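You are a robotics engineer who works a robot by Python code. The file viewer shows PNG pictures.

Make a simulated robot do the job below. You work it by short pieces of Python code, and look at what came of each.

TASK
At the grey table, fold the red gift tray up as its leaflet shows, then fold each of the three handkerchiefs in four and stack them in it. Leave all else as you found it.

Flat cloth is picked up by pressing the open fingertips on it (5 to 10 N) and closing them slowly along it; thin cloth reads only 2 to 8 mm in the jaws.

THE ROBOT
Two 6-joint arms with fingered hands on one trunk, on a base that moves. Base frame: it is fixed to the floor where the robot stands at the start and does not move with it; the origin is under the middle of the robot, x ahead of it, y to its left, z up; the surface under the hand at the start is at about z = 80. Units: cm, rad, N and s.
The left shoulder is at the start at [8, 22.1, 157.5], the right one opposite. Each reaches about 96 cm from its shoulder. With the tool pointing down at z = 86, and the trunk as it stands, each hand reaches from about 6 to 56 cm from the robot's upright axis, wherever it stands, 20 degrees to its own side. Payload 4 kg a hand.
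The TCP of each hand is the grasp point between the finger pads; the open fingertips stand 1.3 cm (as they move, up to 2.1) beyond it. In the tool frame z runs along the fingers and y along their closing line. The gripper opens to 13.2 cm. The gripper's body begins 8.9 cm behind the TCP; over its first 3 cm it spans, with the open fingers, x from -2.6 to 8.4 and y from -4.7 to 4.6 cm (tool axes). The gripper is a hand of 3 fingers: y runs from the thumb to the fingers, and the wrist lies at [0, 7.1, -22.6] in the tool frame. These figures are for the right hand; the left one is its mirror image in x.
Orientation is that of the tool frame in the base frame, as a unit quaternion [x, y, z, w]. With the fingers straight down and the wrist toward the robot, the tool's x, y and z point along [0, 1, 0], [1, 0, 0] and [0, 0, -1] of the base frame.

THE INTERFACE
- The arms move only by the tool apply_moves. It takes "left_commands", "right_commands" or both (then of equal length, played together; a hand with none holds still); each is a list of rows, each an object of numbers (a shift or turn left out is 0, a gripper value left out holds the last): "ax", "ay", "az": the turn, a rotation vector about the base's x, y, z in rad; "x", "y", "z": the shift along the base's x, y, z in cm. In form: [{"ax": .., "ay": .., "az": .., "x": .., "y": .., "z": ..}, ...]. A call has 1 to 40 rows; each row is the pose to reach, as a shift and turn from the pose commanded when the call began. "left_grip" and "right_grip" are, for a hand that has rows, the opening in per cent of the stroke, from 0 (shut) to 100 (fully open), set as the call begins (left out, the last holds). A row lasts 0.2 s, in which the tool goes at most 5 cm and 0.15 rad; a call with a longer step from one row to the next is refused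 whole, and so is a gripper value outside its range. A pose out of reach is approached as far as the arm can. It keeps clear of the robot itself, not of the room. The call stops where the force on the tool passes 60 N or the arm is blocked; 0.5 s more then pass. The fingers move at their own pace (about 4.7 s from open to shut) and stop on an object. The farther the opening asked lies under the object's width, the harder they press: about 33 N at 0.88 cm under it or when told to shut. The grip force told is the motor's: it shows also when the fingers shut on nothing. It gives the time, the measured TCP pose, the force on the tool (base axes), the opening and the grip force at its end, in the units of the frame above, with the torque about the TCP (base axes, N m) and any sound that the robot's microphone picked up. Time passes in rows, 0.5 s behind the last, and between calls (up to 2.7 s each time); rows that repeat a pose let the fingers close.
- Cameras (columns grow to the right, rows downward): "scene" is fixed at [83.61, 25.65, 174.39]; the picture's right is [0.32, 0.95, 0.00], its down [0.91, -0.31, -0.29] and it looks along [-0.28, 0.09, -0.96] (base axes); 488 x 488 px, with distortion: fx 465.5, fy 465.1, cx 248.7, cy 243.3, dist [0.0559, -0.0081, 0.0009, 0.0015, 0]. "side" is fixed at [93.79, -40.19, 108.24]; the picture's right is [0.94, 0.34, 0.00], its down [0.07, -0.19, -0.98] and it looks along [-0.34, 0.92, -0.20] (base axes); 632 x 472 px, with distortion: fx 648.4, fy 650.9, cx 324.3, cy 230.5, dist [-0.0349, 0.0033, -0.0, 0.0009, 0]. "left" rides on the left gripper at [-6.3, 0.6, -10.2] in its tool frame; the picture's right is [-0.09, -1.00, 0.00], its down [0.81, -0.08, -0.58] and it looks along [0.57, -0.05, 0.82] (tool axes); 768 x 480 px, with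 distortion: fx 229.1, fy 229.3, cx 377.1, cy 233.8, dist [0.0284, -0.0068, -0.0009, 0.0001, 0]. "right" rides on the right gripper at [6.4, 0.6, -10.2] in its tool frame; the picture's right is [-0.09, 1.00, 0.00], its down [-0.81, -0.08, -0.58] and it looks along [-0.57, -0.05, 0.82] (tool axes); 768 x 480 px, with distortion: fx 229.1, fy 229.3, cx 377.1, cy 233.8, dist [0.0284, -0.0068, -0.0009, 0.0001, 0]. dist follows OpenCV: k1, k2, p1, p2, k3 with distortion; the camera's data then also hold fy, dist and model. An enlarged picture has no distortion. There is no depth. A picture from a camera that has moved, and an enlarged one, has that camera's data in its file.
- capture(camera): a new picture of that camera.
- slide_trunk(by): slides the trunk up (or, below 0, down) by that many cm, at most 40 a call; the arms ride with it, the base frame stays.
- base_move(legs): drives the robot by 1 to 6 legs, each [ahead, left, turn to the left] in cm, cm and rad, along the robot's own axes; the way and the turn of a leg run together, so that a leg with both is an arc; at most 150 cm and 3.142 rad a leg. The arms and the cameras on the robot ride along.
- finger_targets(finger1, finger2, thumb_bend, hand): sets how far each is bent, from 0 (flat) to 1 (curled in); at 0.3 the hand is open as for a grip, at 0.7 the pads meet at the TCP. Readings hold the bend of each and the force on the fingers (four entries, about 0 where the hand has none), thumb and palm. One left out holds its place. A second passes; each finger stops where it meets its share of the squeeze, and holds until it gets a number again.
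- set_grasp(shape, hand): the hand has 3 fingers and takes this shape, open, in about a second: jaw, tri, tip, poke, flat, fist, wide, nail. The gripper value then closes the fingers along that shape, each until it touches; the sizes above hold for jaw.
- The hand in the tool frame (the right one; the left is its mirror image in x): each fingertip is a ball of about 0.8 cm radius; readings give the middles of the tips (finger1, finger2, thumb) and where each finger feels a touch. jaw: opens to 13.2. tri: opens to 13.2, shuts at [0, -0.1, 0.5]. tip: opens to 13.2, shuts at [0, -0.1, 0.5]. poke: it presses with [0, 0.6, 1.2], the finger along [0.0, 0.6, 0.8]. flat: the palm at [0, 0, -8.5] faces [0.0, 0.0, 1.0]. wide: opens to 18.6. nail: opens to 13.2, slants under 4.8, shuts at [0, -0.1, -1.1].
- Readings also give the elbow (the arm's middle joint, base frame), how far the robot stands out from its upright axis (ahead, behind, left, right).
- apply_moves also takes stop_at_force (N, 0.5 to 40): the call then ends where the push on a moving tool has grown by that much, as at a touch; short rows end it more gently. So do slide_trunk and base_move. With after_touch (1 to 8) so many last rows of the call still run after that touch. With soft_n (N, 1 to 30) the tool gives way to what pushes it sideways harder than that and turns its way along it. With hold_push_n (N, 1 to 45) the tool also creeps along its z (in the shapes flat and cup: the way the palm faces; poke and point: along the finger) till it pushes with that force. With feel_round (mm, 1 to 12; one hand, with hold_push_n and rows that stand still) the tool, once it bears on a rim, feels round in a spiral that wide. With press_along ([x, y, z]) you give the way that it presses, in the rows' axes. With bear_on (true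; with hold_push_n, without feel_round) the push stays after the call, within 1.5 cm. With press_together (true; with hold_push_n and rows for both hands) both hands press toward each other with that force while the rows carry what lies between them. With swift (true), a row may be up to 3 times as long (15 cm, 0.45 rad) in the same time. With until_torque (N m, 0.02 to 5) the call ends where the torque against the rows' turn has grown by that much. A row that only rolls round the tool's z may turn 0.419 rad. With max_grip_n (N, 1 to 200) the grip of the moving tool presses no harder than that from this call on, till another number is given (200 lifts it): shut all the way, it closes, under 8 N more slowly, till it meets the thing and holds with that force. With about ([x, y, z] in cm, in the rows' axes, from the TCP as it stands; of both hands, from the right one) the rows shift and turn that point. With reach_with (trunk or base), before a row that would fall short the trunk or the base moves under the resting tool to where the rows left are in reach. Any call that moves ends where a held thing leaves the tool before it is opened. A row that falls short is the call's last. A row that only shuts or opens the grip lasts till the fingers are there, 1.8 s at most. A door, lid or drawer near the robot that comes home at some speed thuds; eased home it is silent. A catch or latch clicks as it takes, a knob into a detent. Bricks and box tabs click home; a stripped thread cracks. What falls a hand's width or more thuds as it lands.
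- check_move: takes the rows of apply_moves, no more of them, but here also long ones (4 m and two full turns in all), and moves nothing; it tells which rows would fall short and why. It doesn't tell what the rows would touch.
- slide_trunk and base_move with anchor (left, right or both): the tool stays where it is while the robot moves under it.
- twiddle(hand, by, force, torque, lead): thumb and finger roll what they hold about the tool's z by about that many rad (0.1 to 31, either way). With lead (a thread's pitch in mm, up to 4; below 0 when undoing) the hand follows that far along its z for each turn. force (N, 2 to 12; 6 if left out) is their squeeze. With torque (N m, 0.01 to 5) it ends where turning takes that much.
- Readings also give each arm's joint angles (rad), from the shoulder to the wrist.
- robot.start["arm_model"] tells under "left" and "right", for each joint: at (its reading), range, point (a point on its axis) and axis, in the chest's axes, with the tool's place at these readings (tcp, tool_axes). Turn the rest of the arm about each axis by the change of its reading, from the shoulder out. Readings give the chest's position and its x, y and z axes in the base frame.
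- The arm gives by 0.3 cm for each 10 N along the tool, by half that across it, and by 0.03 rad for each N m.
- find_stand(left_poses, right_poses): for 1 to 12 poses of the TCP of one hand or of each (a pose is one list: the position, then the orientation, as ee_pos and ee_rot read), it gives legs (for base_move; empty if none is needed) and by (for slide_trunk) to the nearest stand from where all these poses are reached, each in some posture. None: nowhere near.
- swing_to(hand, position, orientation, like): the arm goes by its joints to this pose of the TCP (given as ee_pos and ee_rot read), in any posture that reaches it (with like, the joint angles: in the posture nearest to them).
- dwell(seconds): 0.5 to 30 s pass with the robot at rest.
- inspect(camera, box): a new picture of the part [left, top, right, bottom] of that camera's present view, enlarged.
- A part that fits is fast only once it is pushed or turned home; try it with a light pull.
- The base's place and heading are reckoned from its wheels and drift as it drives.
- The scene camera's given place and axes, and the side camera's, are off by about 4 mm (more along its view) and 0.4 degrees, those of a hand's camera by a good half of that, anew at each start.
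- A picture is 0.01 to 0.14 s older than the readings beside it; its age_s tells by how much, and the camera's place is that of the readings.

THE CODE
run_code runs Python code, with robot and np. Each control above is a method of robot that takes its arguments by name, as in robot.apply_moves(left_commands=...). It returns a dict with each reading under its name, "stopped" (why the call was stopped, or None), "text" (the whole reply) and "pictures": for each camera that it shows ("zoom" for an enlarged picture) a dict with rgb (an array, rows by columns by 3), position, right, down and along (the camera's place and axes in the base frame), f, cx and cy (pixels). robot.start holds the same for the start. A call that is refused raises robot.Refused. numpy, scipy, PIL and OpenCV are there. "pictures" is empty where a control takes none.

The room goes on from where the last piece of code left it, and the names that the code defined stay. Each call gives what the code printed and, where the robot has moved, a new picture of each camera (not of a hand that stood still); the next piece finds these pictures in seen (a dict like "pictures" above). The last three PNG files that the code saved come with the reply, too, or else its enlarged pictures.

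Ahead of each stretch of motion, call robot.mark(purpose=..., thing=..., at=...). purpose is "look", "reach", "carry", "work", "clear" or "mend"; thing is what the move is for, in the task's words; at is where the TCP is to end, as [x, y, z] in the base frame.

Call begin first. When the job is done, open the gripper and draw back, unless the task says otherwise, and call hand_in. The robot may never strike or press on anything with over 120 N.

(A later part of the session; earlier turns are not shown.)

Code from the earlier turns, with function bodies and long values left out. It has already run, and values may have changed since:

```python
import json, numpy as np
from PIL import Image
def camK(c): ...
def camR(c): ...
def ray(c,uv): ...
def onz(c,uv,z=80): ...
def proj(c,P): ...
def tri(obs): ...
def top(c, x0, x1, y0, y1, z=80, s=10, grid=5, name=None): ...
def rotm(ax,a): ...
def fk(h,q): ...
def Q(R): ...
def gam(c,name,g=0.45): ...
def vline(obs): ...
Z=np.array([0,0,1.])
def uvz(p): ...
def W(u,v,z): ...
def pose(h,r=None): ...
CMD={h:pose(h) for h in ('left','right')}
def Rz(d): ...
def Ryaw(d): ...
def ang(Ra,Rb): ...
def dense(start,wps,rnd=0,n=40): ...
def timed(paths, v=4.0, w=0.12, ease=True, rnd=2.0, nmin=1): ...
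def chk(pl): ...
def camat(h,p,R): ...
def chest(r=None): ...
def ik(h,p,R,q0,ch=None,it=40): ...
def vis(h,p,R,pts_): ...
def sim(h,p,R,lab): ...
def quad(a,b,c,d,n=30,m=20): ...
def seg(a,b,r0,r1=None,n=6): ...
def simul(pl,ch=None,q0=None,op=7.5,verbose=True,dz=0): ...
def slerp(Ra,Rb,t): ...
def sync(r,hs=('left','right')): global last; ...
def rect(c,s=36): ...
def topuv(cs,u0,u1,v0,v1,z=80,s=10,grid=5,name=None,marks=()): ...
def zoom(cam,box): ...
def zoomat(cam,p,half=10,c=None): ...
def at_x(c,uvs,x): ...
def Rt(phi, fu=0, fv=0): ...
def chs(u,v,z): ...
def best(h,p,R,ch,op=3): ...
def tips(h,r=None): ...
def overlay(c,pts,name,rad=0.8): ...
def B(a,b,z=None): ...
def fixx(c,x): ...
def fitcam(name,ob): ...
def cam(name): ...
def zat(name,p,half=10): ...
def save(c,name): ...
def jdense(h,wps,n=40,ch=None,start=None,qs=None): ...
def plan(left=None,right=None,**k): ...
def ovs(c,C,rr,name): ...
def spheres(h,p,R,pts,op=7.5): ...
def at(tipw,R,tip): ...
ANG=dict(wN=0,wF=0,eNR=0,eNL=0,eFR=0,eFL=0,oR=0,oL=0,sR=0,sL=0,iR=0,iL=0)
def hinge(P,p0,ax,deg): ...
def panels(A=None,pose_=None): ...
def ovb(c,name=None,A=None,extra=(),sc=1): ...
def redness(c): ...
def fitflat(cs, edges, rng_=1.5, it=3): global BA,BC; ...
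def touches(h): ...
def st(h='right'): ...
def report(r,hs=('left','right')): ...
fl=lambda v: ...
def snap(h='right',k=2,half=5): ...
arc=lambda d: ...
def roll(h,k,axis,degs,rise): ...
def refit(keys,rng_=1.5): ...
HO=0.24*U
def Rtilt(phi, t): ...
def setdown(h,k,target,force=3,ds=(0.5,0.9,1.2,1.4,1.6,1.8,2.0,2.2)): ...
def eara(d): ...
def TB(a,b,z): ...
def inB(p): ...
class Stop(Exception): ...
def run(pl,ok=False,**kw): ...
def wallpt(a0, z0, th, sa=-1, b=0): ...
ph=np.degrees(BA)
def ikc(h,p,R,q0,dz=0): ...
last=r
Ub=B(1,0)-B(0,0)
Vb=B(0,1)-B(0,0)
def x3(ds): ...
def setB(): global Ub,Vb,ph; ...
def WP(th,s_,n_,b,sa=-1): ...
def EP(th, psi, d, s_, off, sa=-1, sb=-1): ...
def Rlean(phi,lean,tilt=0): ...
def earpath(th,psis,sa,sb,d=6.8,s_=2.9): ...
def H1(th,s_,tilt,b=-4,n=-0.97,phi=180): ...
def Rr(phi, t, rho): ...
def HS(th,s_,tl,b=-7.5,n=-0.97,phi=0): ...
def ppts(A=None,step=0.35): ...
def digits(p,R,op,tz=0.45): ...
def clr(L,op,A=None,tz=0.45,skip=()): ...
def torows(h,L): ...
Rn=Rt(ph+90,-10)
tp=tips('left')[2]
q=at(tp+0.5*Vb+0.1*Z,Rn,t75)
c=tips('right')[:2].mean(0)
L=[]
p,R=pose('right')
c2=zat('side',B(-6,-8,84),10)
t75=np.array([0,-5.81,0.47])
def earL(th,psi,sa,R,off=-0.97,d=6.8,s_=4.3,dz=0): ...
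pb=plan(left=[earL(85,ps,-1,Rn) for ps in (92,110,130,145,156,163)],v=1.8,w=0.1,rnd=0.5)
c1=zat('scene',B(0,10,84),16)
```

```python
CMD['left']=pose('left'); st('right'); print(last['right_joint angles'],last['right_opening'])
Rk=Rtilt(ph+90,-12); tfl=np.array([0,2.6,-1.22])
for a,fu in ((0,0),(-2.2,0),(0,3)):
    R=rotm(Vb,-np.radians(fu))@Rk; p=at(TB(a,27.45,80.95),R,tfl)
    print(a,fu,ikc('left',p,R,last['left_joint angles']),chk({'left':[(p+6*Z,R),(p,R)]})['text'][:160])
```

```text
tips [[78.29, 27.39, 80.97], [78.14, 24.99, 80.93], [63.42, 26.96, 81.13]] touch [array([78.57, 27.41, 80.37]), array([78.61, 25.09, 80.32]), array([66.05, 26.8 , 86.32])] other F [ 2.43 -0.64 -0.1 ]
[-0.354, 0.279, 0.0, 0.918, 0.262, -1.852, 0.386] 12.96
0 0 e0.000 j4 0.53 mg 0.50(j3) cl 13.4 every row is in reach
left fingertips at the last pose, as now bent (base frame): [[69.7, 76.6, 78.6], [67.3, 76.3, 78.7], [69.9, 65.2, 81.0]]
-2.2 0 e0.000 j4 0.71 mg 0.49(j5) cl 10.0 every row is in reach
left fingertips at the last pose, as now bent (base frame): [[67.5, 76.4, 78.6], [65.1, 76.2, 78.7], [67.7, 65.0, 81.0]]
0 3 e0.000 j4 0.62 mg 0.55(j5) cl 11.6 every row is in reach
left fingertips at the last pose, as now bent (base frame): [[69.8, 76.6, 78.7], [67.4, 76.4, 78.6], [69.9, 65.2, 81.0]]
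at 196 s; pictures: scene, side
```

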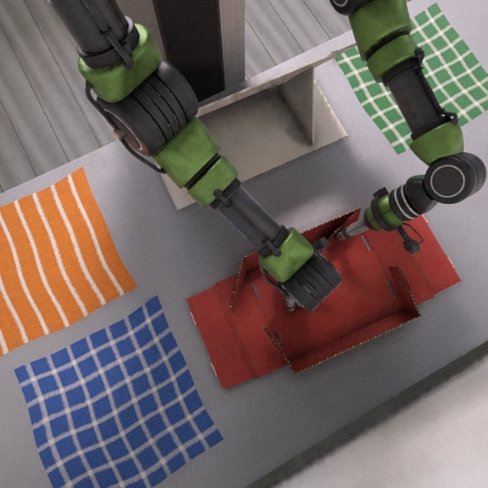

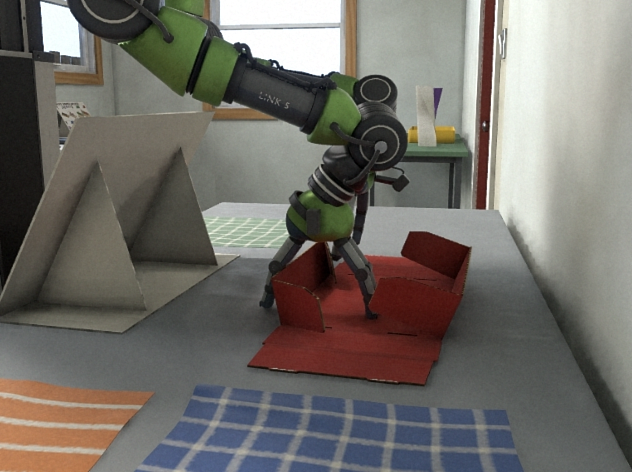

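```python
ANG.update(wN=79,eNL=85)
Rm=Rt(ph+90,-5)
pa=plan(left=[(at(TB(-6.0,7.6,87),Rn,t75),Rn),(at(TB(-4,11,90),Rm,t75),Rm)],v=2.2,rnd=0.7)
n=len(pa['left']); p,R=CMD['right']; pa['right']=[(p-0.15*Z*min(1,(i+1)/3),R) for i in range(n)]
simul(pa,op=5.8)
robot.mark(purpose='clear',thing='near-left ear of the gift tray',at=fl(pa['left'][-1][0]))
run(pa)
pe=at(TB(-1.2,27.5,81.9),Rk,tfl)
robot.mark(purpose='reach',thing='left end flap of the gift tray',at=fl(pe))
last=robot.set_grasp(shape='nail',hand='left'); report(last)
Rk2=Rtilt(ph+90,-8)
pa=plan(left=[(TB(-2,24,89.5),Rk2),(pe+2.5*Z,Rk),(pe,Rk)],v=0.95,rnd=1.0); simul(pa,op=5); print(len(pa['left']))
run(pa,left_grip=26); st('left'); print(last['left_fingertips'])
```

```text
left n 6 ikerr 0.000 margin 0.33 (j5 row 5) stand 3.8 (row 0) wall 17.4 q [ 0.05  0.1   0.    1.45  0.68 -1.68  1.54]
right n 6 ikerr 0.000 margin 0.16 (j5 row 0) stand 8.7 (row 0) wall 19.7 q [-0.35  0.29  0.    0.91  0.26 -1.85  0.38]
arm-arm 6.0 (row 0)
t 197.4 stopped: 
left uvz [75.56 50.35 90.54] F(uvz) [ 1.19 -0.72 -0.1 ] open 9.9 gf 0.0 ff [0.1, 0.0, 0.0, 0.0, 0.1, 0.0] dev [-0.08  0.03 -0.  ]
right uvz [70.86 26.6  81.47] F(uvz) [-4.38  0.48 20.8 ] open 13.07 gf 0.0 ff [13.4, 2.9, 0.0, 0.1, 4.7, 0.1] dev [-0.7   0.03  0.1 ]
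   stops so far : 1, the hardest at 71 N
t 198.3 stopped: 
left uvz [75.56 50.36 90.53] F(uvz) [ 1.31 -0.64 -0.5 ] open 13.15 gf 0.2 ff [0.1, 0.1, 0.0, 0.0, 0.0, 0.0] dev [-0.07  0.04 -0.01]
right uvz [70.86 26.6  81.46] F(uvz) [-5.22  0.93 21.1 ] open 13.09 gf 0.1 ff [4.2, 12.8, 0.0, 0.1, 4.3, 0.2] dev [-0.7   0.03  0.09]
   stops so far : 1, the hardest at 71 N
left n 19 ikerr 0.000 margin 0.29 (j5 row 7) stand 5.2 (row 0) wall 14.5 q [ 0.32  0.37  0.    0.72  0.82 -1.52  0.98]
arm-arm 10.0 (row 0)
19
t 202.7 stopped: 
left uvz [79.32 57.99 81.18] F(uvz) [ 1.79 -0.22  0.5 ] open 3.41 gf 0.2 ff [0.0, 0.1, 0.1, 0.0, 0.1, 0.1] dev [-0.05  0.05 -0.02]
   stops so far : 1, the hardest at 71 N
   tips [[80.7, 60.57, 81.75], [78.26, 60.66, 81.83], [79.17, 55.72, 82.87]] touch [] other F [-4.65  0.12 20.5 ]
[[-1.24, 2.49, -1.07], [1.21, 2.43, -1.14], [0.02, -2.56, -1.22]]
at 203 s; pictures: scene, left, side
```

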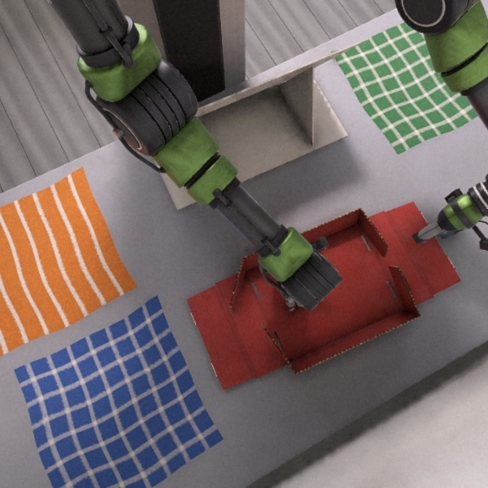

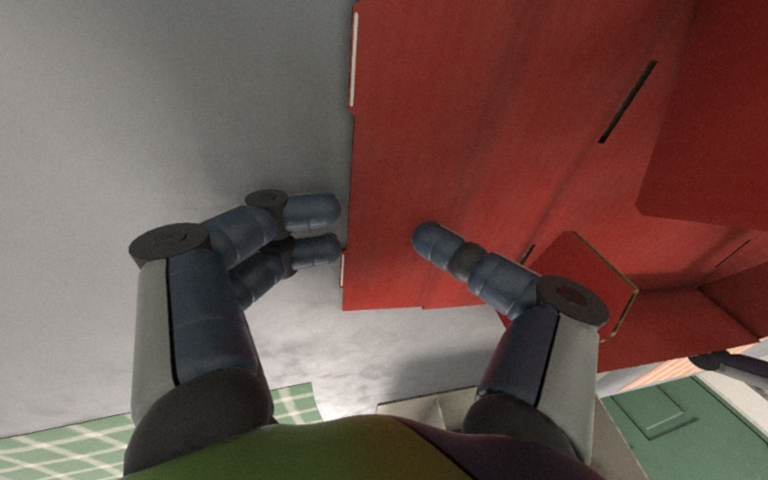

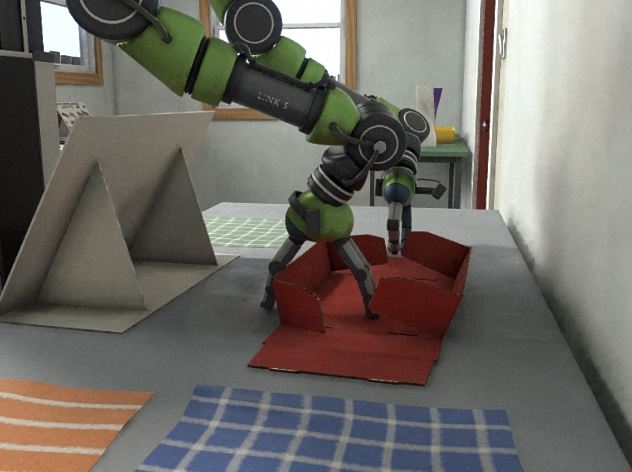

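```python
c=zat('left',tips('left')[:2].mean(0),4.5); ovb(c,'a.png',extra=tips('left'))
print([inB(t-HO).round(2) for t in tips('left')])
c1=zat('scene',B(0,16,84),14); ovb(c1,'b.png',extra=tips('left'),sc=1.5)
```

```text
[array([-0.24, 27.43, 81.75]), array([-2.69, 27.31, 81.83]), array([-1.34, 22.47, 82.87])]
at 203 s; pictures: a.png, b.png
```

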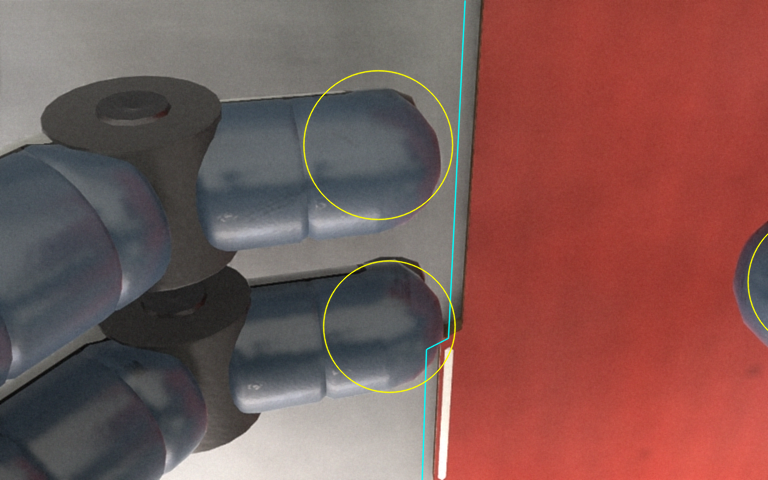

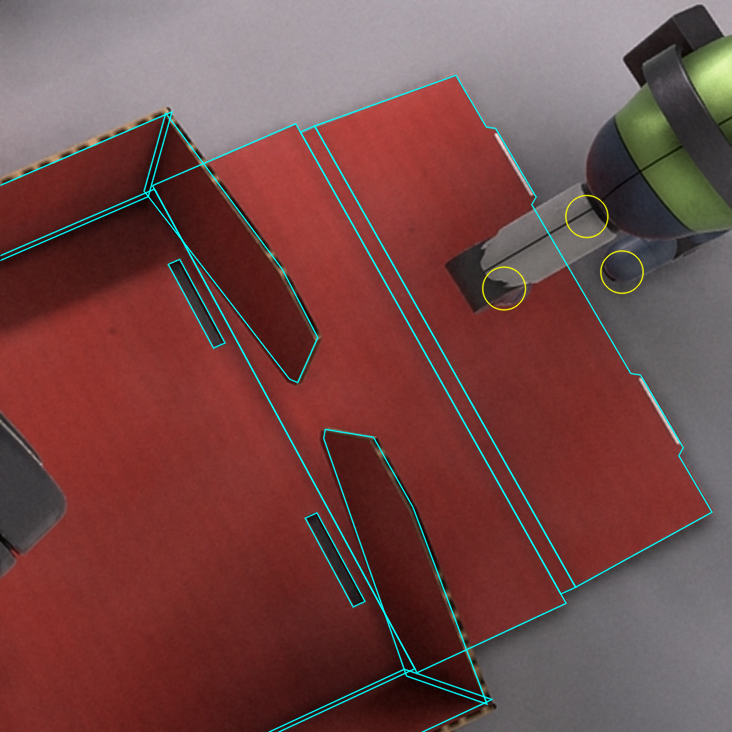

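```python
setdown('left',0,TB(0.1,27.35,81),force=3,ds=(0.3,0.5,0.65,0.75,0.85,0.95,1.05,1.15))
p,R=CMD['left']
robot.mark(purpose='work',thing='left end flap of the gift tray (raise it)',at=fl(p-0.7*Vb))
r=run({'left':[(p-d*Vb,R) for d in (0.2,0.35,0.5,0.6,0.7,0.8,0.9,1.0,1.1)]},stop_at_force=4.5); st('left'); print([inB(t-HO).round(2) for t in tips('left')])
c=zat('left',tips('left')[:2].mean(0),4.5); ovb(c,'a.png',extra=tips('left'))
```

```text
t 205.2 stopped: stopped in row 8 (left hand): the force on the tool changed by as much as was asked; the commanded pose now li
left uvz [79.58 57.92 80.16] F(uvz) [ 1.75 -1.02  3.4 ] open 3.41 gf 0.1 ff [1.4, 1.6, 0.1, 0.0, 0.1, 0.0] dev [0. 0. 0.]
   stops so far : 1, the hardest at 71 N
   tips [[80.97, 60.5, 80.74], [78.57, 60.54, 80.85], [79.44, 55.64, 81.84]] touch [array([80.99, 60.46, 80.01]), array([78.56, 60.55, 80.04]), None] other F [-0.92 -0.04  5.  ]
t 207.7 stopped: 
left uvz [79.55 57.04 80.25] F(uvz) [2.41 2.72 2.2 ] open 3.48 gf 0.0 ff [0.5, 4.1, 0.0, 0.0, 0.1, 0.1] dev [0.06 0.22 0.09]
   stops so far : 1, the hardest at 71 N
   tips [[80.9, 59.73, 80.83], [78.54, 59.85, 80.86], [79.4, 54.77, 81.93]] touch [array([80.45, 59.08, 80.09]), array([78.42, 59.49, 80.2 ]), None] other F [-0.23 -1.28  4.1 ]
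[array([ 0.03, 26.62, 80.83]), array([-2.33, 26.53, 80.86]), array([-1.03, 21.54, 81.93])]
at 208 s; pictures: scene, left, side, a.png
```

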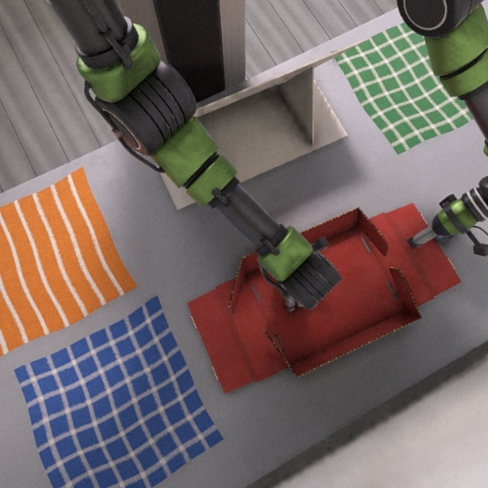

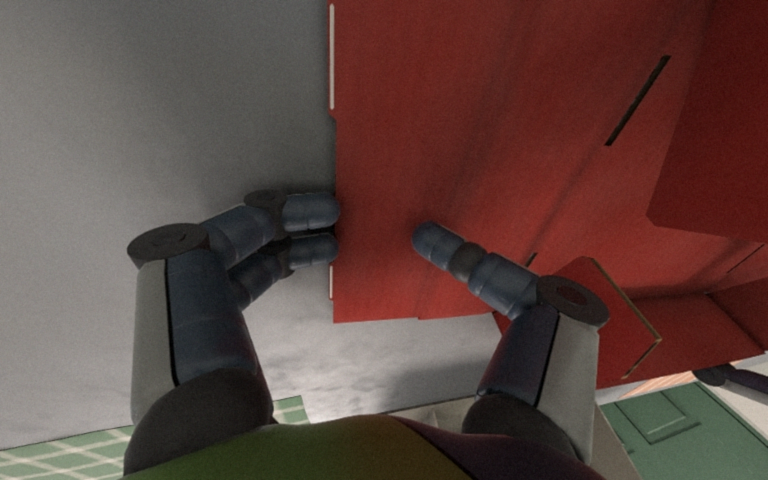

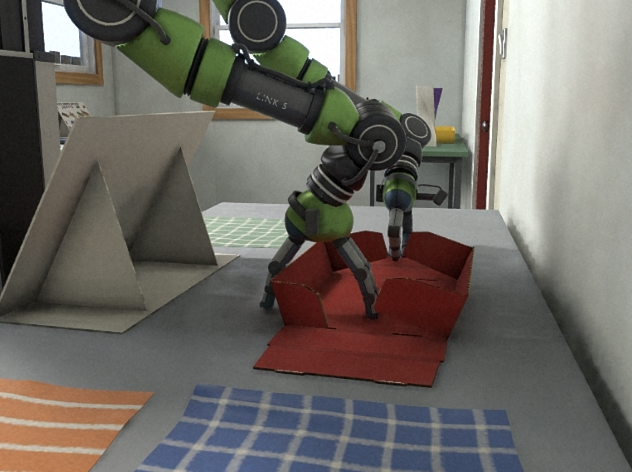

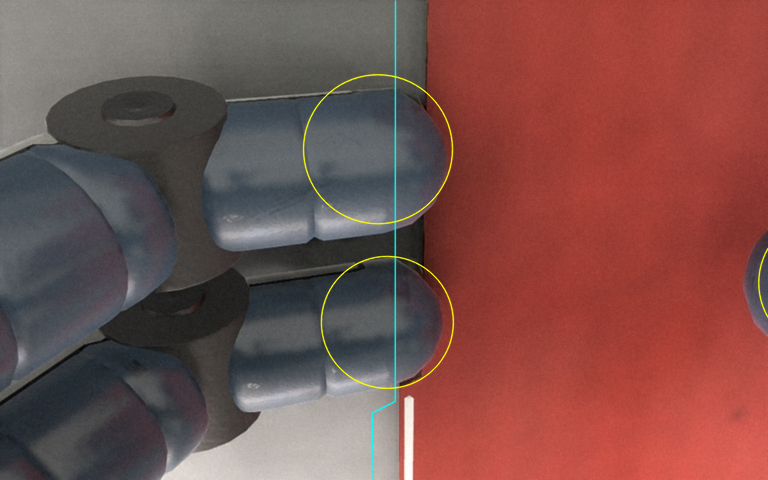

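```python
refit(['L','R','Rs','Ls'],1.2); setB(); st('right'); print([inB(t-HO).round(2) for t in tips('right')],last['right_finger forces'],last['right_opening'])
print([inB(t-HO).round(2) for t in tips('left')])
c2=zat('side',B(-6,-8,84),10); ovb(c2,'a.png',{'wN':76},extra=tips('right'),sc=1.2)
```

```text
blank [78.56 33.05] deg -4.43 n 93 mad 0.01
   tips [[78.36, 27.33, 81.08], [78.14, 24.91, 81.0], [63.55, 26.88, 81.12]] touch [array([78.39, 27.35, 80.31]), array([78.15, 25.07, 80.32]), array([65.9 , 26.82, 86.04])] other F [2.41 2.72 2.2 ]
[array([-0.24, -5.76, 81.08]), array([-0.28, -8.19, 81.  ]), array([-14.98,  -7.35,  81.12])] [1.3, 1.2, 0.1, 0.0, 1.8, 0.2] 13.02
[array([-0.21, 26.74, 80.83]), array([-2.57, 26.68, 80.86]), array([-1.32, 21.68, 81.93])]
at 208 s; pictures: a.png
```

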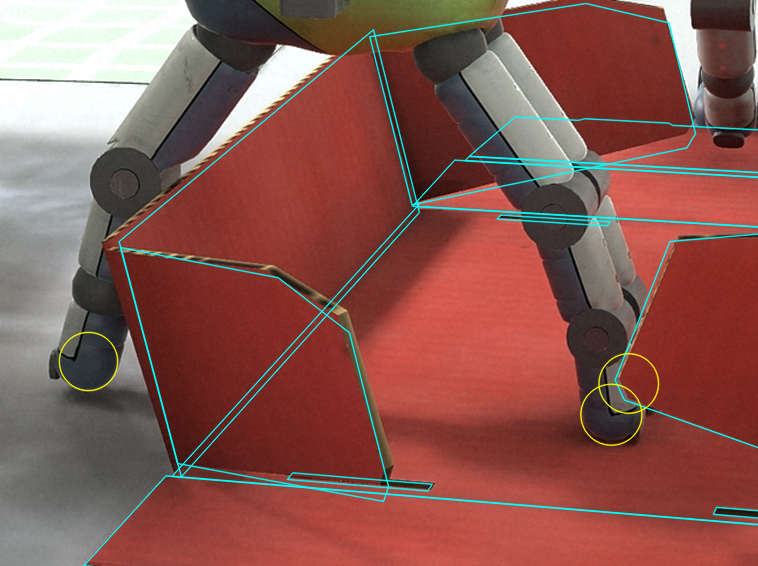

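```python
ANG.update(wN=74)
p,R=CMD['right']
run({'right':[(p,R)]*7},hold_push_n=30,press_along=[0,0,-1],bear_on=True); st('right')
p,R=CMD['left']; Lf=13.07
def arcd(th,L=Lf): t=np.radians(th); return -L*(1-np.cos(t))*Vb+L*np.sin(t)*Z
rows=[(p,R)]*3+[(p+arcd(t),R) for t in (0.6,1.4,2.4,3.6,5,6.5,8,9.5,11,12.5,14)]
run({'left':rows},hold_push_n=6,press_along=fl(-Vb)); st('left'); print([inB(t-HO).round(2) for t in tips('left')])
c2=zat('side',B(0,22,83),12); ovb(c2,'a.png',{'oL':12},extra=tips('left'),sc=1.2)
```

```text
t 209.8 stopped: 
right uvz [70.89 26.61 81.26] F(uvz) [-8.54 -3.46 31.1 ] open 13.19 gf 0.1 ff [6.7, 11.6, 0.1, 0.1, 11.5, 0.0] dev [0. 0. 0.]
   stops so far : 1, the hardest at 71 N
   tips [[78.35, 27.33, 80.98], [78.27, 25.0, 80.91], [63.39, 27.05, 80.77]] touch [array([78.62, 27.4 , 80.3 ]), array([78.5 , 25.08, 80.33]), array([66.19, 26.86, 86.12])] other F [4.06 4.56 0.8 ]
t 213.2 stopped: 
left uvz [79.33 56.76 83.42] F(uvz) [2.13 3.99 0.4 ] open 3.4 gf 0.0 ff [0.0, 4.1, 0.1, 0.0, 0.2, 0.1] dev [0. 0. 0.]
   stops so far : 1, the hardest at 71 N
   tips [[80.7, 59.33, 83.99], [78.34, 59.39, 84.04], [79.18, 54.48, 85.1]] touch [None, array([77.8 , 58.88, 83.32]), None] other F [-6.88 -3.85 30.  ]
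[array([-0.38, 26.32, 83.99]), array([-2.74, 26.21, 84.04]), array([-1.52, 21.37, 85.1 ])]
at 213 s; pictures: scene, left, side, a.png
```

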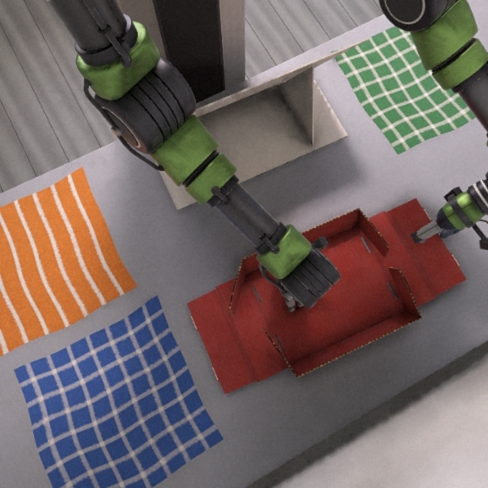

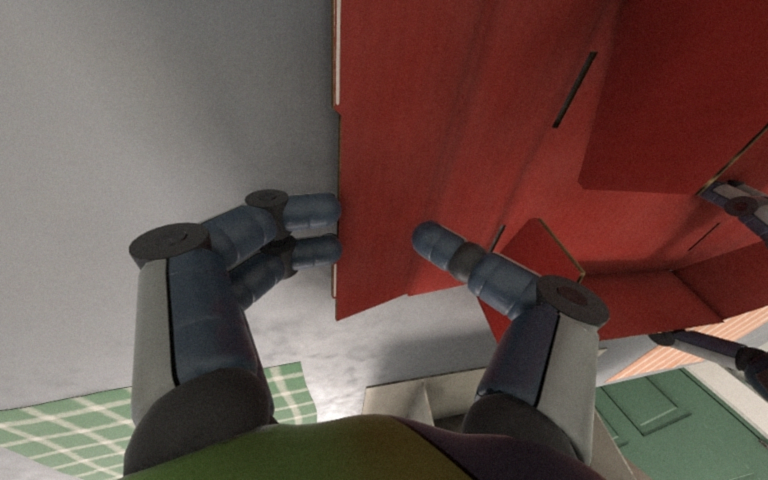

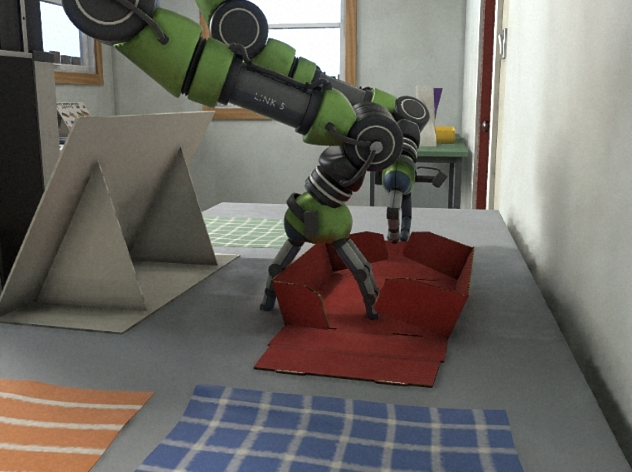

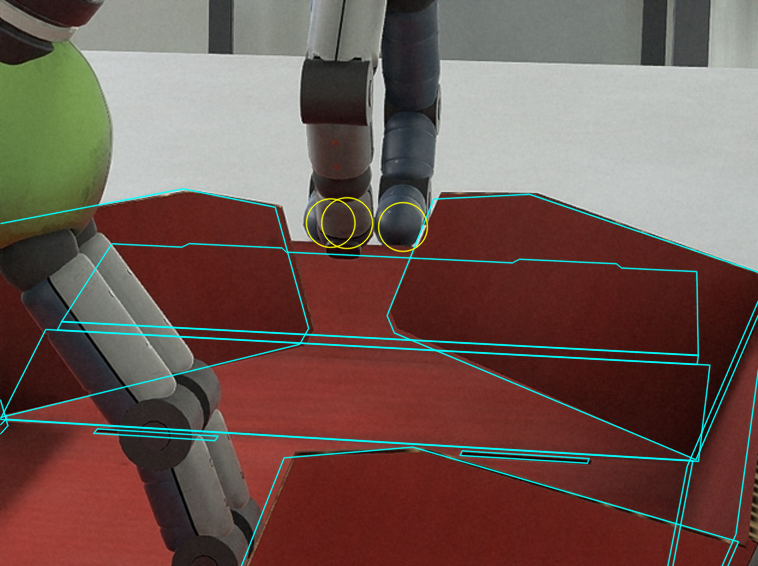

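```python
dv=lambda g:np.array([np.cos(np.radians(g)),np.sin(np.radians(g))])
def EF(al,be,r=6.12,n=0):   # (x,z) of a point on the inner wall, n = distance off its outer face
    return np.array([0,80.15])+6.32*dv(al)+0.63*dv(al+be/2)+r*dv(al+be)+n*dv(al+be-90)
def OW(al,s_,n=0): return np.array([0,80.15])+s_*dv(al)+n*dv(al-90)
fb=inB(tips('left')[1]-HO); print(fb, EF(11,6), fb[1:]-[13.4,0]-EF(11,6))
p,R=CMD['left']; b0=np.array([fb[1]-13.4,fb[2]]); o0=b0-EF(11,6)
keys=[(20,12,o0),(31,21,o0),(42,35,o0),(52,55,o0),(62,72,(0.45,0.75)),(72,84,(0.7,0.8))]
keys2=[(81,95,(0.85,0.9)),(87,104,(0.85,1.15))]
def kp(ks): 
    out=[]
    for al,be,o in ks:
        d=EF(al,be)+o-b0; out.append((p+d[0]*Vb+d[1]*Z,R)); print(al,be,(EF(al,be)+o).round(2))
    return out
w1=kp(keys); w2=kp(keys2)
pa=plan(left=w1,v=0.8,rnd=0.3); simul(pa,op=2.6); simul({'left':pa['left']+w2},op=2.6)
```

```text
[-2.74 26.21 84.04] [12.67 83.3 ] [0.14 0.74]
20 12 [11.83 86.57]
31 21 [ 9.8  89.39]
42 35 [ 6.53 91.63]
52 55 [ 2.36 92.34]
62 72 [-0.92 91.51]
72 84 [-3.19 90.03]
81 95 [-4.66 88.21]
87 104 [-5.3  86.86]
left n 28 ikerr 0.000 margin 0.33 (j5 row 9) stand 5.4 (row 27) wall 14.6 q [-0.07  0.14  0.    1.31  0.9  -1.48  1.49]
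arm-arm 4.5 (row 27)
left n 30 ikerr 0.000 margin 0.33 (j5 row 9) stand 5.4 (row 28) wall 14.6 q [-0.12  0.17  0.    1.17  0.91 -1.37  1.44]
arm-arm 3.3 (row 29)
at 213 s; pictures: none, as the robot has not moved
```

```python
pa=plan(left=w1[:4],v=0.9,rnd=0.3)
robot.mark(purpose='work',thing='left end wall of the gift tray (raise it)',at=fl(pa['left'][-1][0]))
run(pa); st('left'); print([inB(t-HO).round(2) for t in tips('left')])
A={'oL':52,'sL':27.5,'iL':27.5}
ovb(cam('left'),'a.png',A,extra=tips('left'),sc=1.5)
c1=zat('scene',B(0,16,86),14); ovb(c1,'b.png',A,extra=tips('left'),sc=1.2)
```

```text
t 218.0 stopped: 
left uvz [78.53 46.13 91.7 ] F(uvz) [ 2.05 -0.47 -0.1 ] open 3.41 gf 0.0 ff [0.0, 0.0, 0.1, 0.0, 0.0, 0.0] dev [ 0.   -0.2  -0.02]
   stops so far : 1, the hardest at 71 N
   tips [[79.89, 48.71, 92.26], [77.47, 48.91, 92.27], [78.38, 43.86, 93.39]] touch [] other F [-7.09 -1.58 29.5 ]
[array([-0.36, 15.67, 92.26]), array([-2.79, 15.68, 92.27]), array([-1.5 , 10.72, 93.39])]
at 218 s; pictures: scene, left, side, a.png, b.png
```

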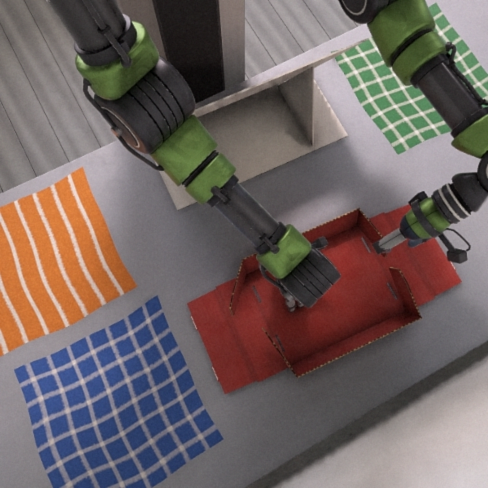

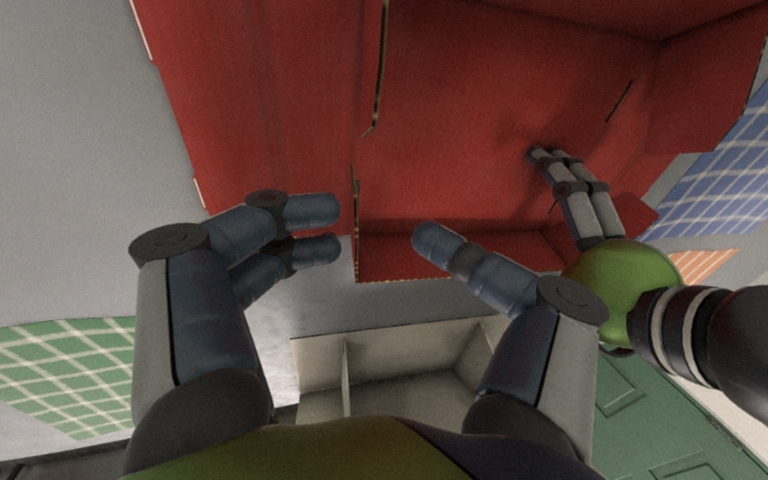

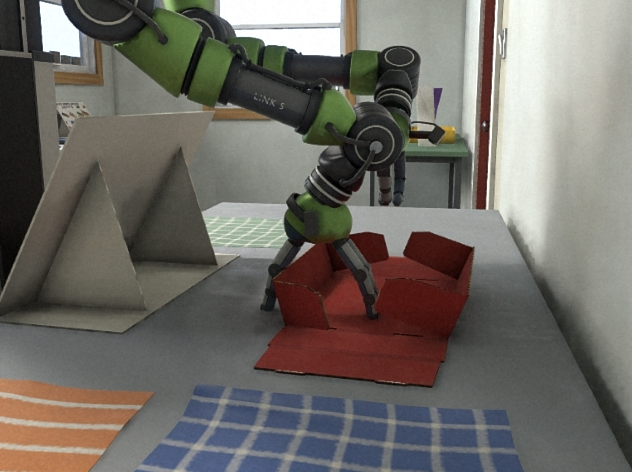

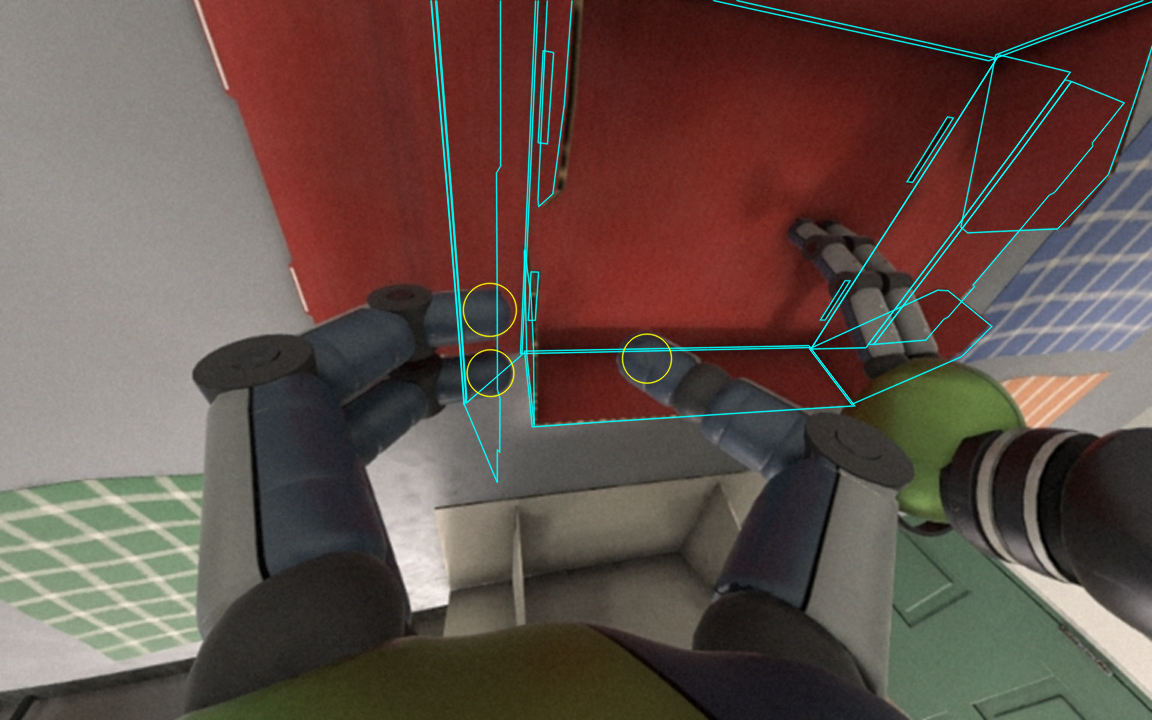

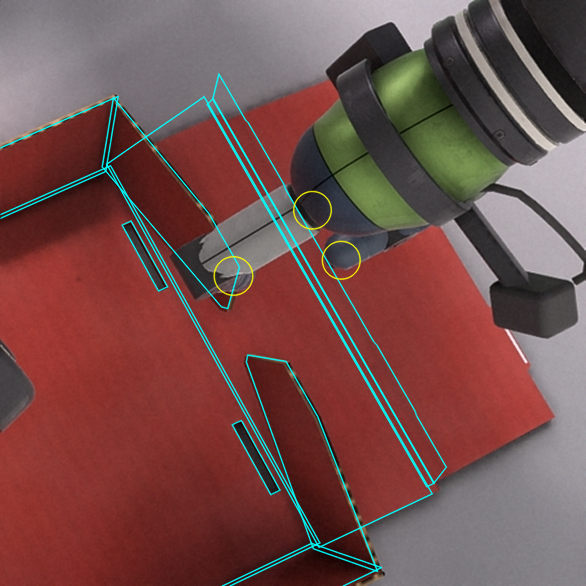

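```python
c=zat('left',B(0,25,80.5),7); 
c2=zat('side',B(0,25,81),6)
c1=zat('scene',B(0,22,81),13)
a=np.hstack([ovb(c2,None,{'oL':0}),]); Image.fromarray(a).save('a.png'); ovb(c1,'b.png',{'oL':0},sc=1.5); ovb(c,'c.png',{'oL':0})
```

```text
at 218 s; pictures: a.png, b.png, c.png
```

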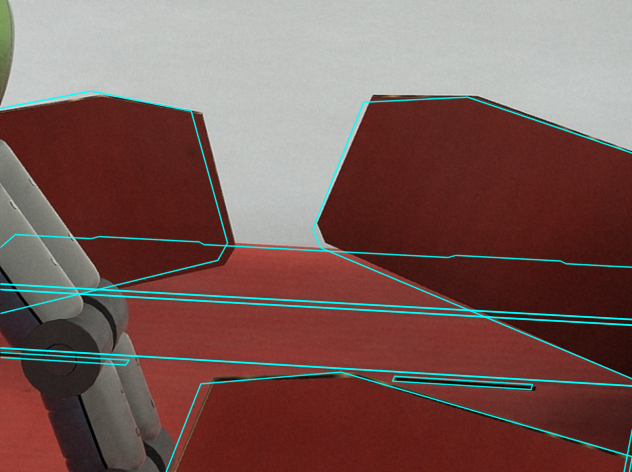

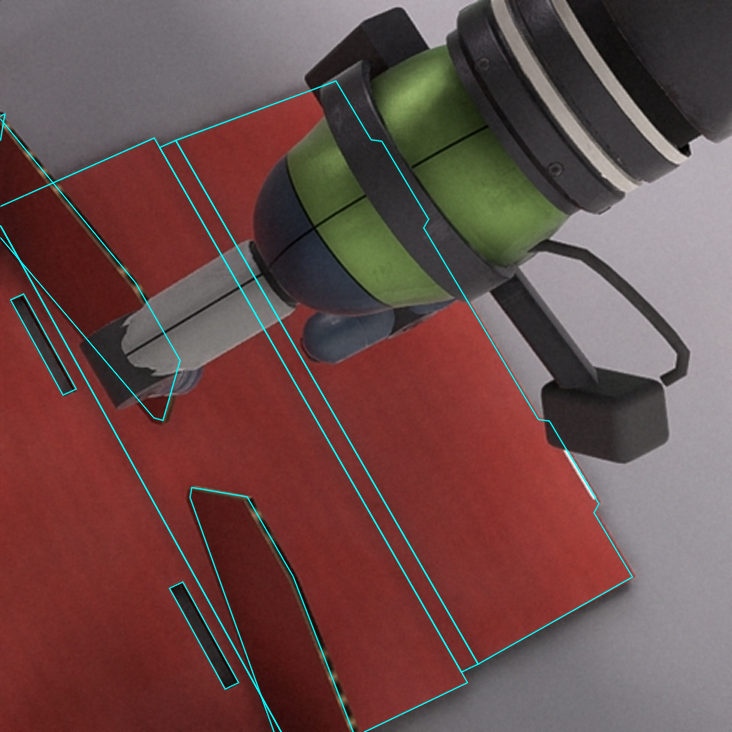

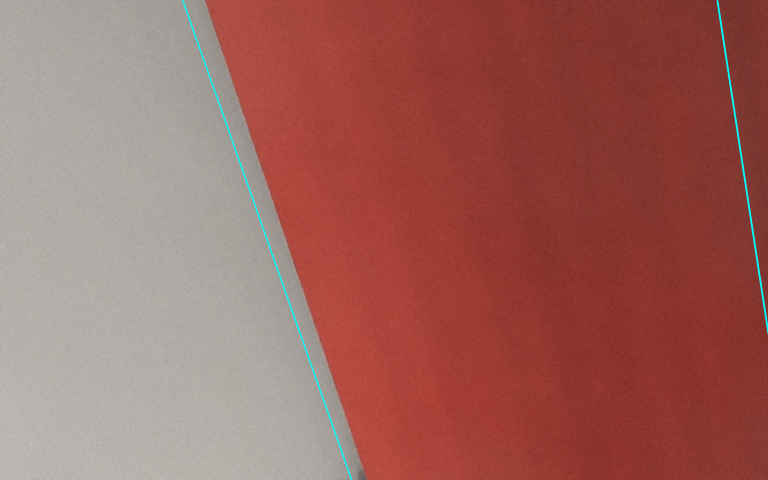

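```python
CMD['left']=pose('left'); p,R=CMD['left']; tfl=((tips('left')[:2].mean(0))-p)@R; print(tfl)
Rk=Rtilt(ph+90,-12)
wps=[(at(TB(-1.0,26.5,84.5),Rk,tfl),Rk),(at(TB(-1.0,27.5,82.2),Rk,tfl),Rk),(at(TB(-1.0,27.45,81.15),Rk,tfl),Rk)]
pa=plan(left=wps,v=2.2,rnd=0.5); simul(pa,op=2.6)
robot.mark(purpose='mend',thing='left end flap of the gift tray',at=fl(pa['left'][-1][0]))
run(pa,quiet=True)
p,R=CMD['left']
run({'left':[(p-d*Z,R) for d in (0.15,0.25,0.35,0.45,0.55,0.65)]},stop_at_force=3); st('left'); print([inB(t-HO).round(2) for t in tips('left')])
p,R=CMD['left']; p=p-0.45*Vb
robot.mark(purpose='work',thing='left end wall of the gift tray (raise it)',at=fl(p+arcd(32)))
rows=[(p+0.2*Vb,R)]+[(p,R)]*6+[(p+arcd(t),R) for t in (0.6,1.5,2.7,4.2,6,8,10,12,14,16,18,20,22,24,26,28,30,31.5,32)]
run({'left':rows},hold_push_n=9.5,press_along=fl(-Vb)); st('left'); print([inB(t-HO).round(2) for t in tips('left')])
ovb(cam('left'),'a.png',{'oL':22,'sL':10,'iL':10},extra=tips('left'),sc=1.5)
```

```text
[-0.    2.52 -1.07]
left n 10 ikerr 0.000 margin 0.39 (j5 row 2) stand 5.7 (row 0) wall 14.1 q [ 0.31  0.41  0.    0.63  0.82 -1.48  0.96]
arm-arm 9.5 (row 0)
t 222.5 stopped: stopped in row 6 (left hand): the force on the tool changed by as much as was asked; the commanded pose now li
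left uvz [79.85 57.81 80.2 ] F(uvz) [ 2.52 -0.65  2.8 ] open 3.42 gf 0.1 ff [1.2, 1.0, 0.0, 0.1, 0.0, 0.0] dev [0. 0. 0.]
   stops so far : 1, the hardest at 71 N
   tips [[81.17, 60.41, 80.76], [78.74, 60.57, 80.78], [79.75, 55.54, 81.89]] touch [array([81.11, 60.38, 80.01]), array([78.84, 60.48, 79.99]), None] other F [-6.28 -1.62 28.8 ]
[array([ 0.01, 27.44, 80.76]), array([-2.42, 27.41, 80.78]), array([-1.03, 22.47, 81.89])]
t 228.2 stopped: 
left uvz [79.51 53.86 87.1 ] F(uvz) [ 1.99 -0.25  0.1 ] open 3.38 gf 0.1 ff [0.1, 0.1, 0.0, 0.1, 0.0, 0.1] dev [0. 0. 0.]
   stops so far : 1, the hardest at 71 N
   tips [[80.83, 56.46, 87.66], [78.41, 56.62, 87.68], [79.41, 51.58, 88.79]] touch [] other F [-5.87 -2.71 29.  ]
[array([-0.03, 23.47, 87.66]), array([-2.46, 23.44, 87.68]), array([-1.06, 18.5 , 88.79])]
at 228 s; pictures: scene, left, side, a.png
```

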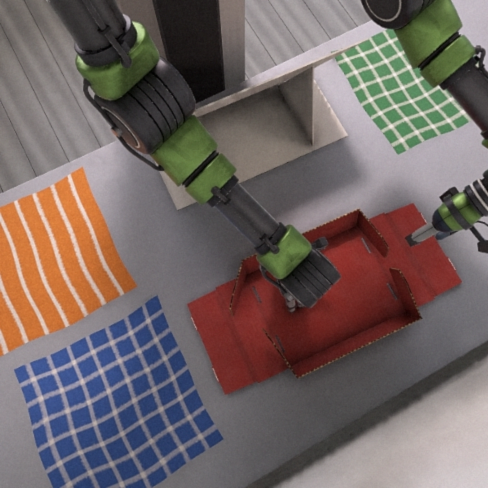

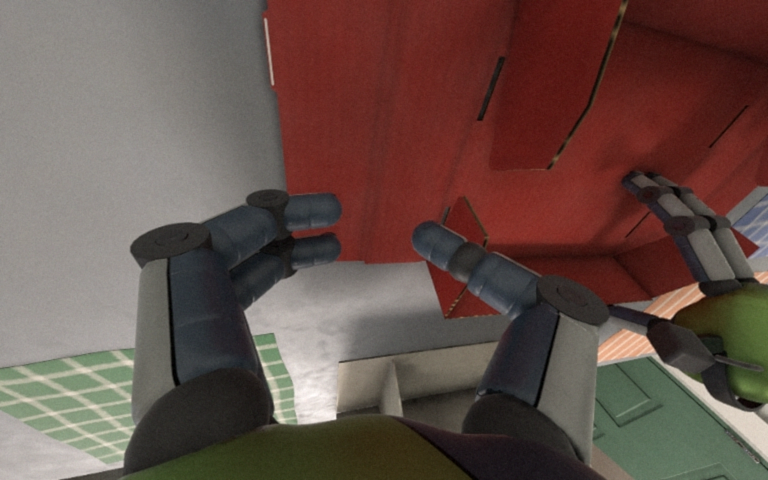

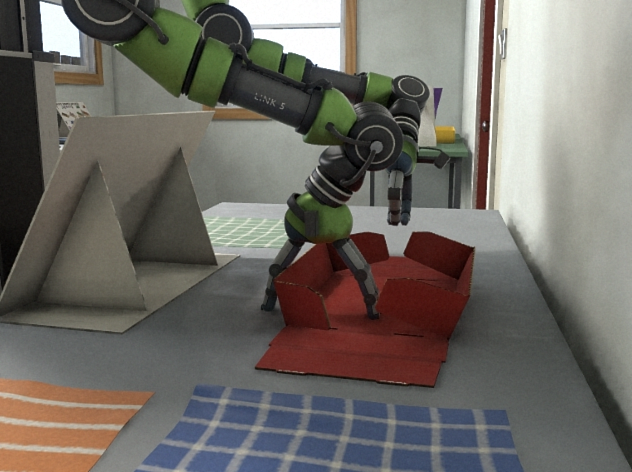

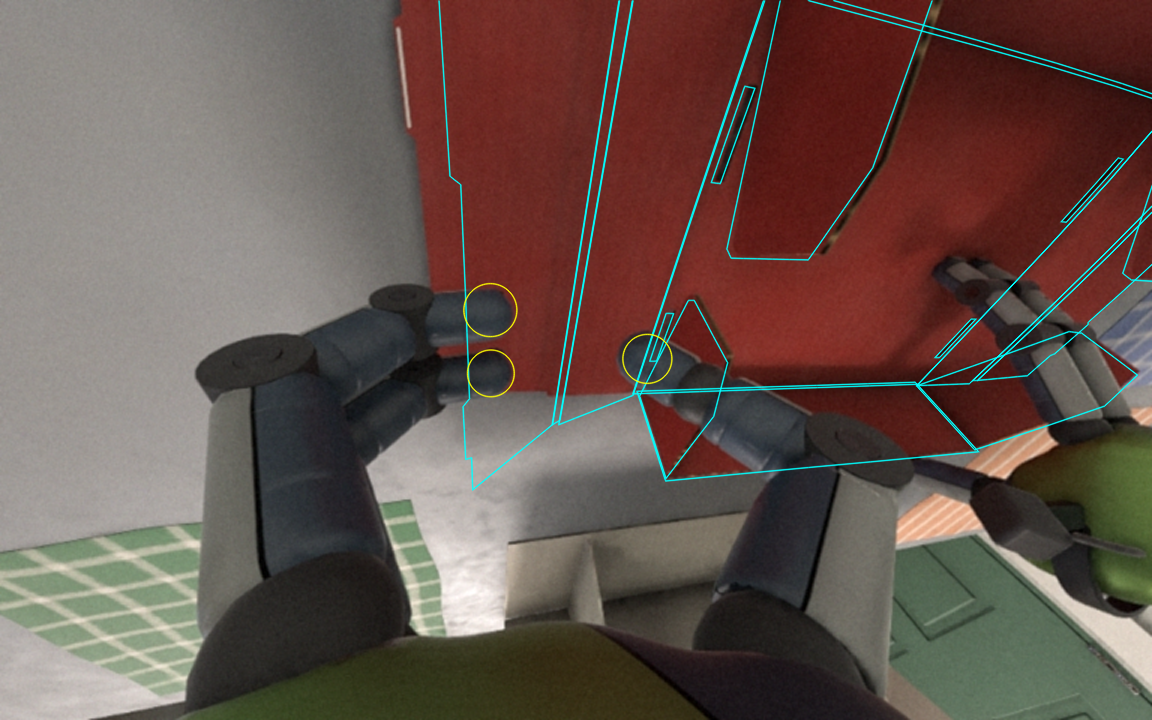

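```python
print(last['left_bend'],last['left_fingertips'],last['right_bend'],last['right_finger forces'],last['right_moment'])
refit(['L','R','Rs','Ls'],1.2); setB(); st('right'); print([inB(t-HO).round(2) for t in tips('right')]); print([inB(t-HO).round(2) for t in touches('right') if t is not None])
c2=zat('side',B(-6,-8,84),10); ovb(c2,'a.png',{'wN':74},extra=tips('right'),sc=1.2)
c2=zat('side',B(0,25,81),6); ovb(c2,'b.png')
```

```text
[0.64, 0.64, 0.48] [[-1.22, 2.49, -1.06], [1.21, 2.55, -1.08], [0.02, -2.56, -1.22]] [0.3, 0.3, 0.3] [15.1, 3.9, 0.0, 0.0, 9.9, 0.0] [0.28, -0.8, -0.14]
blank [78.7  33.02] deg -4.27 n 94 mad 0.03
   tips [[78.5, 27.5, 80.81], [78.29, 25.1, 80.85], [63.7, 27.12, 80.73]] touch [array([78.85, 27.3 , 80.28]), array([78.4 , 25.02, 80.43]), array([63.54, 27.02, 79.95])] other F [ 1.99 -0.25  0.1 ]
[array([-0.27, -5.56, 80.81]), array([-0.3 , -7.97, 80.85]), array([-15.  ,  -7.03,  80.73])]
[array([  4.71, -19.68,  80.28]), array([  4.03, -21.9 ,  80.43]), array([-10.54, -18.39,  79.95])]
at 228 s; pictures: a.png, b.png
```

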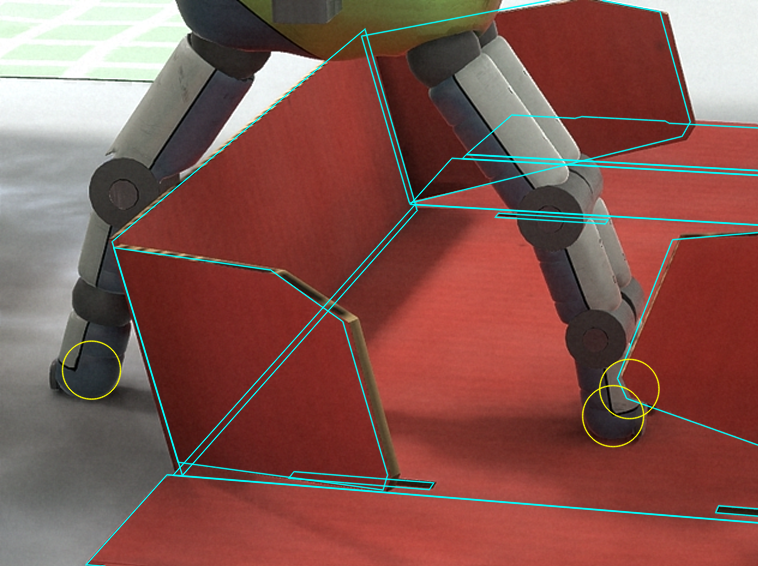

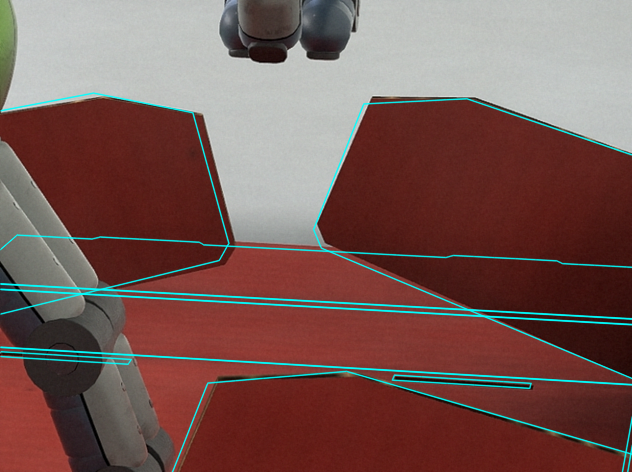

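```python
p,R=CMD['right']; c=tips('right')[:2].mean(0); L=[]
for t in (0.06,0.18,0.33,0.48,0.63,0.78,0.9,0.97,1):
    A=rotm(Z,np.radians(-25*t)); L.append((c+A@(p-c),A@R))
simul({'right':L})
robot.mark(purpose='work',thing='near long wall of the gift tray (bring it upright)',at=fl(L[-1][0]))
run({'right':L}); st('right'); print([inB(t-HO).round(2) for t in tips('right')])
refit(['L','R','Rs','Ls'],1.2); setB()
c2=zat('side',B(-6,-4,84),10); ovb(c2,'a.png',{'wN':88},extra=tips('right'),sc=1.2)
```

```text
right n 9 ikerr 0.000 margin 0.17 (j5 row 0) stand 7.9 (row 0) wall 20.6 q [-0.37  0.27  0.    0.93  0.49 -1.68  0.79]
arm-arm 9.3 (row 8)
t 230.6 stopped: 
right uvz [71.82 29.75 81.3 ] F(uvz) [-7.33 -4.08 30.4 ] open 13.12 gf 0.1 ff [17.2, 2.8, 0.0, 0.0, 11.0, 0.1] dev [ 0.1  -0.01  0.04]
   stops so far : 1, the hardest at 71 N
   tips [[78.83, 27.59, 80.94], [77.83, 25.43, 80.86], [65.26, 33.1, 80.65]] touch [array([79.1 , 27.03, 80.28]), array([77.82, 25.42, 80.26]), array([65.27, 33.1 , 80.05])] other F [ 1.92 -0.04 -0.1 ]
[array([ 0.05, -5.44, 80.94]), array([-0.78, -7.67, 80.86]), array([-13.89,  -0.96,  80.65])]
blank [78.72 33.02] deg -4.29 n 97 mad 0.04
at 231 s; pictures: scene, right, side, a.png
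```

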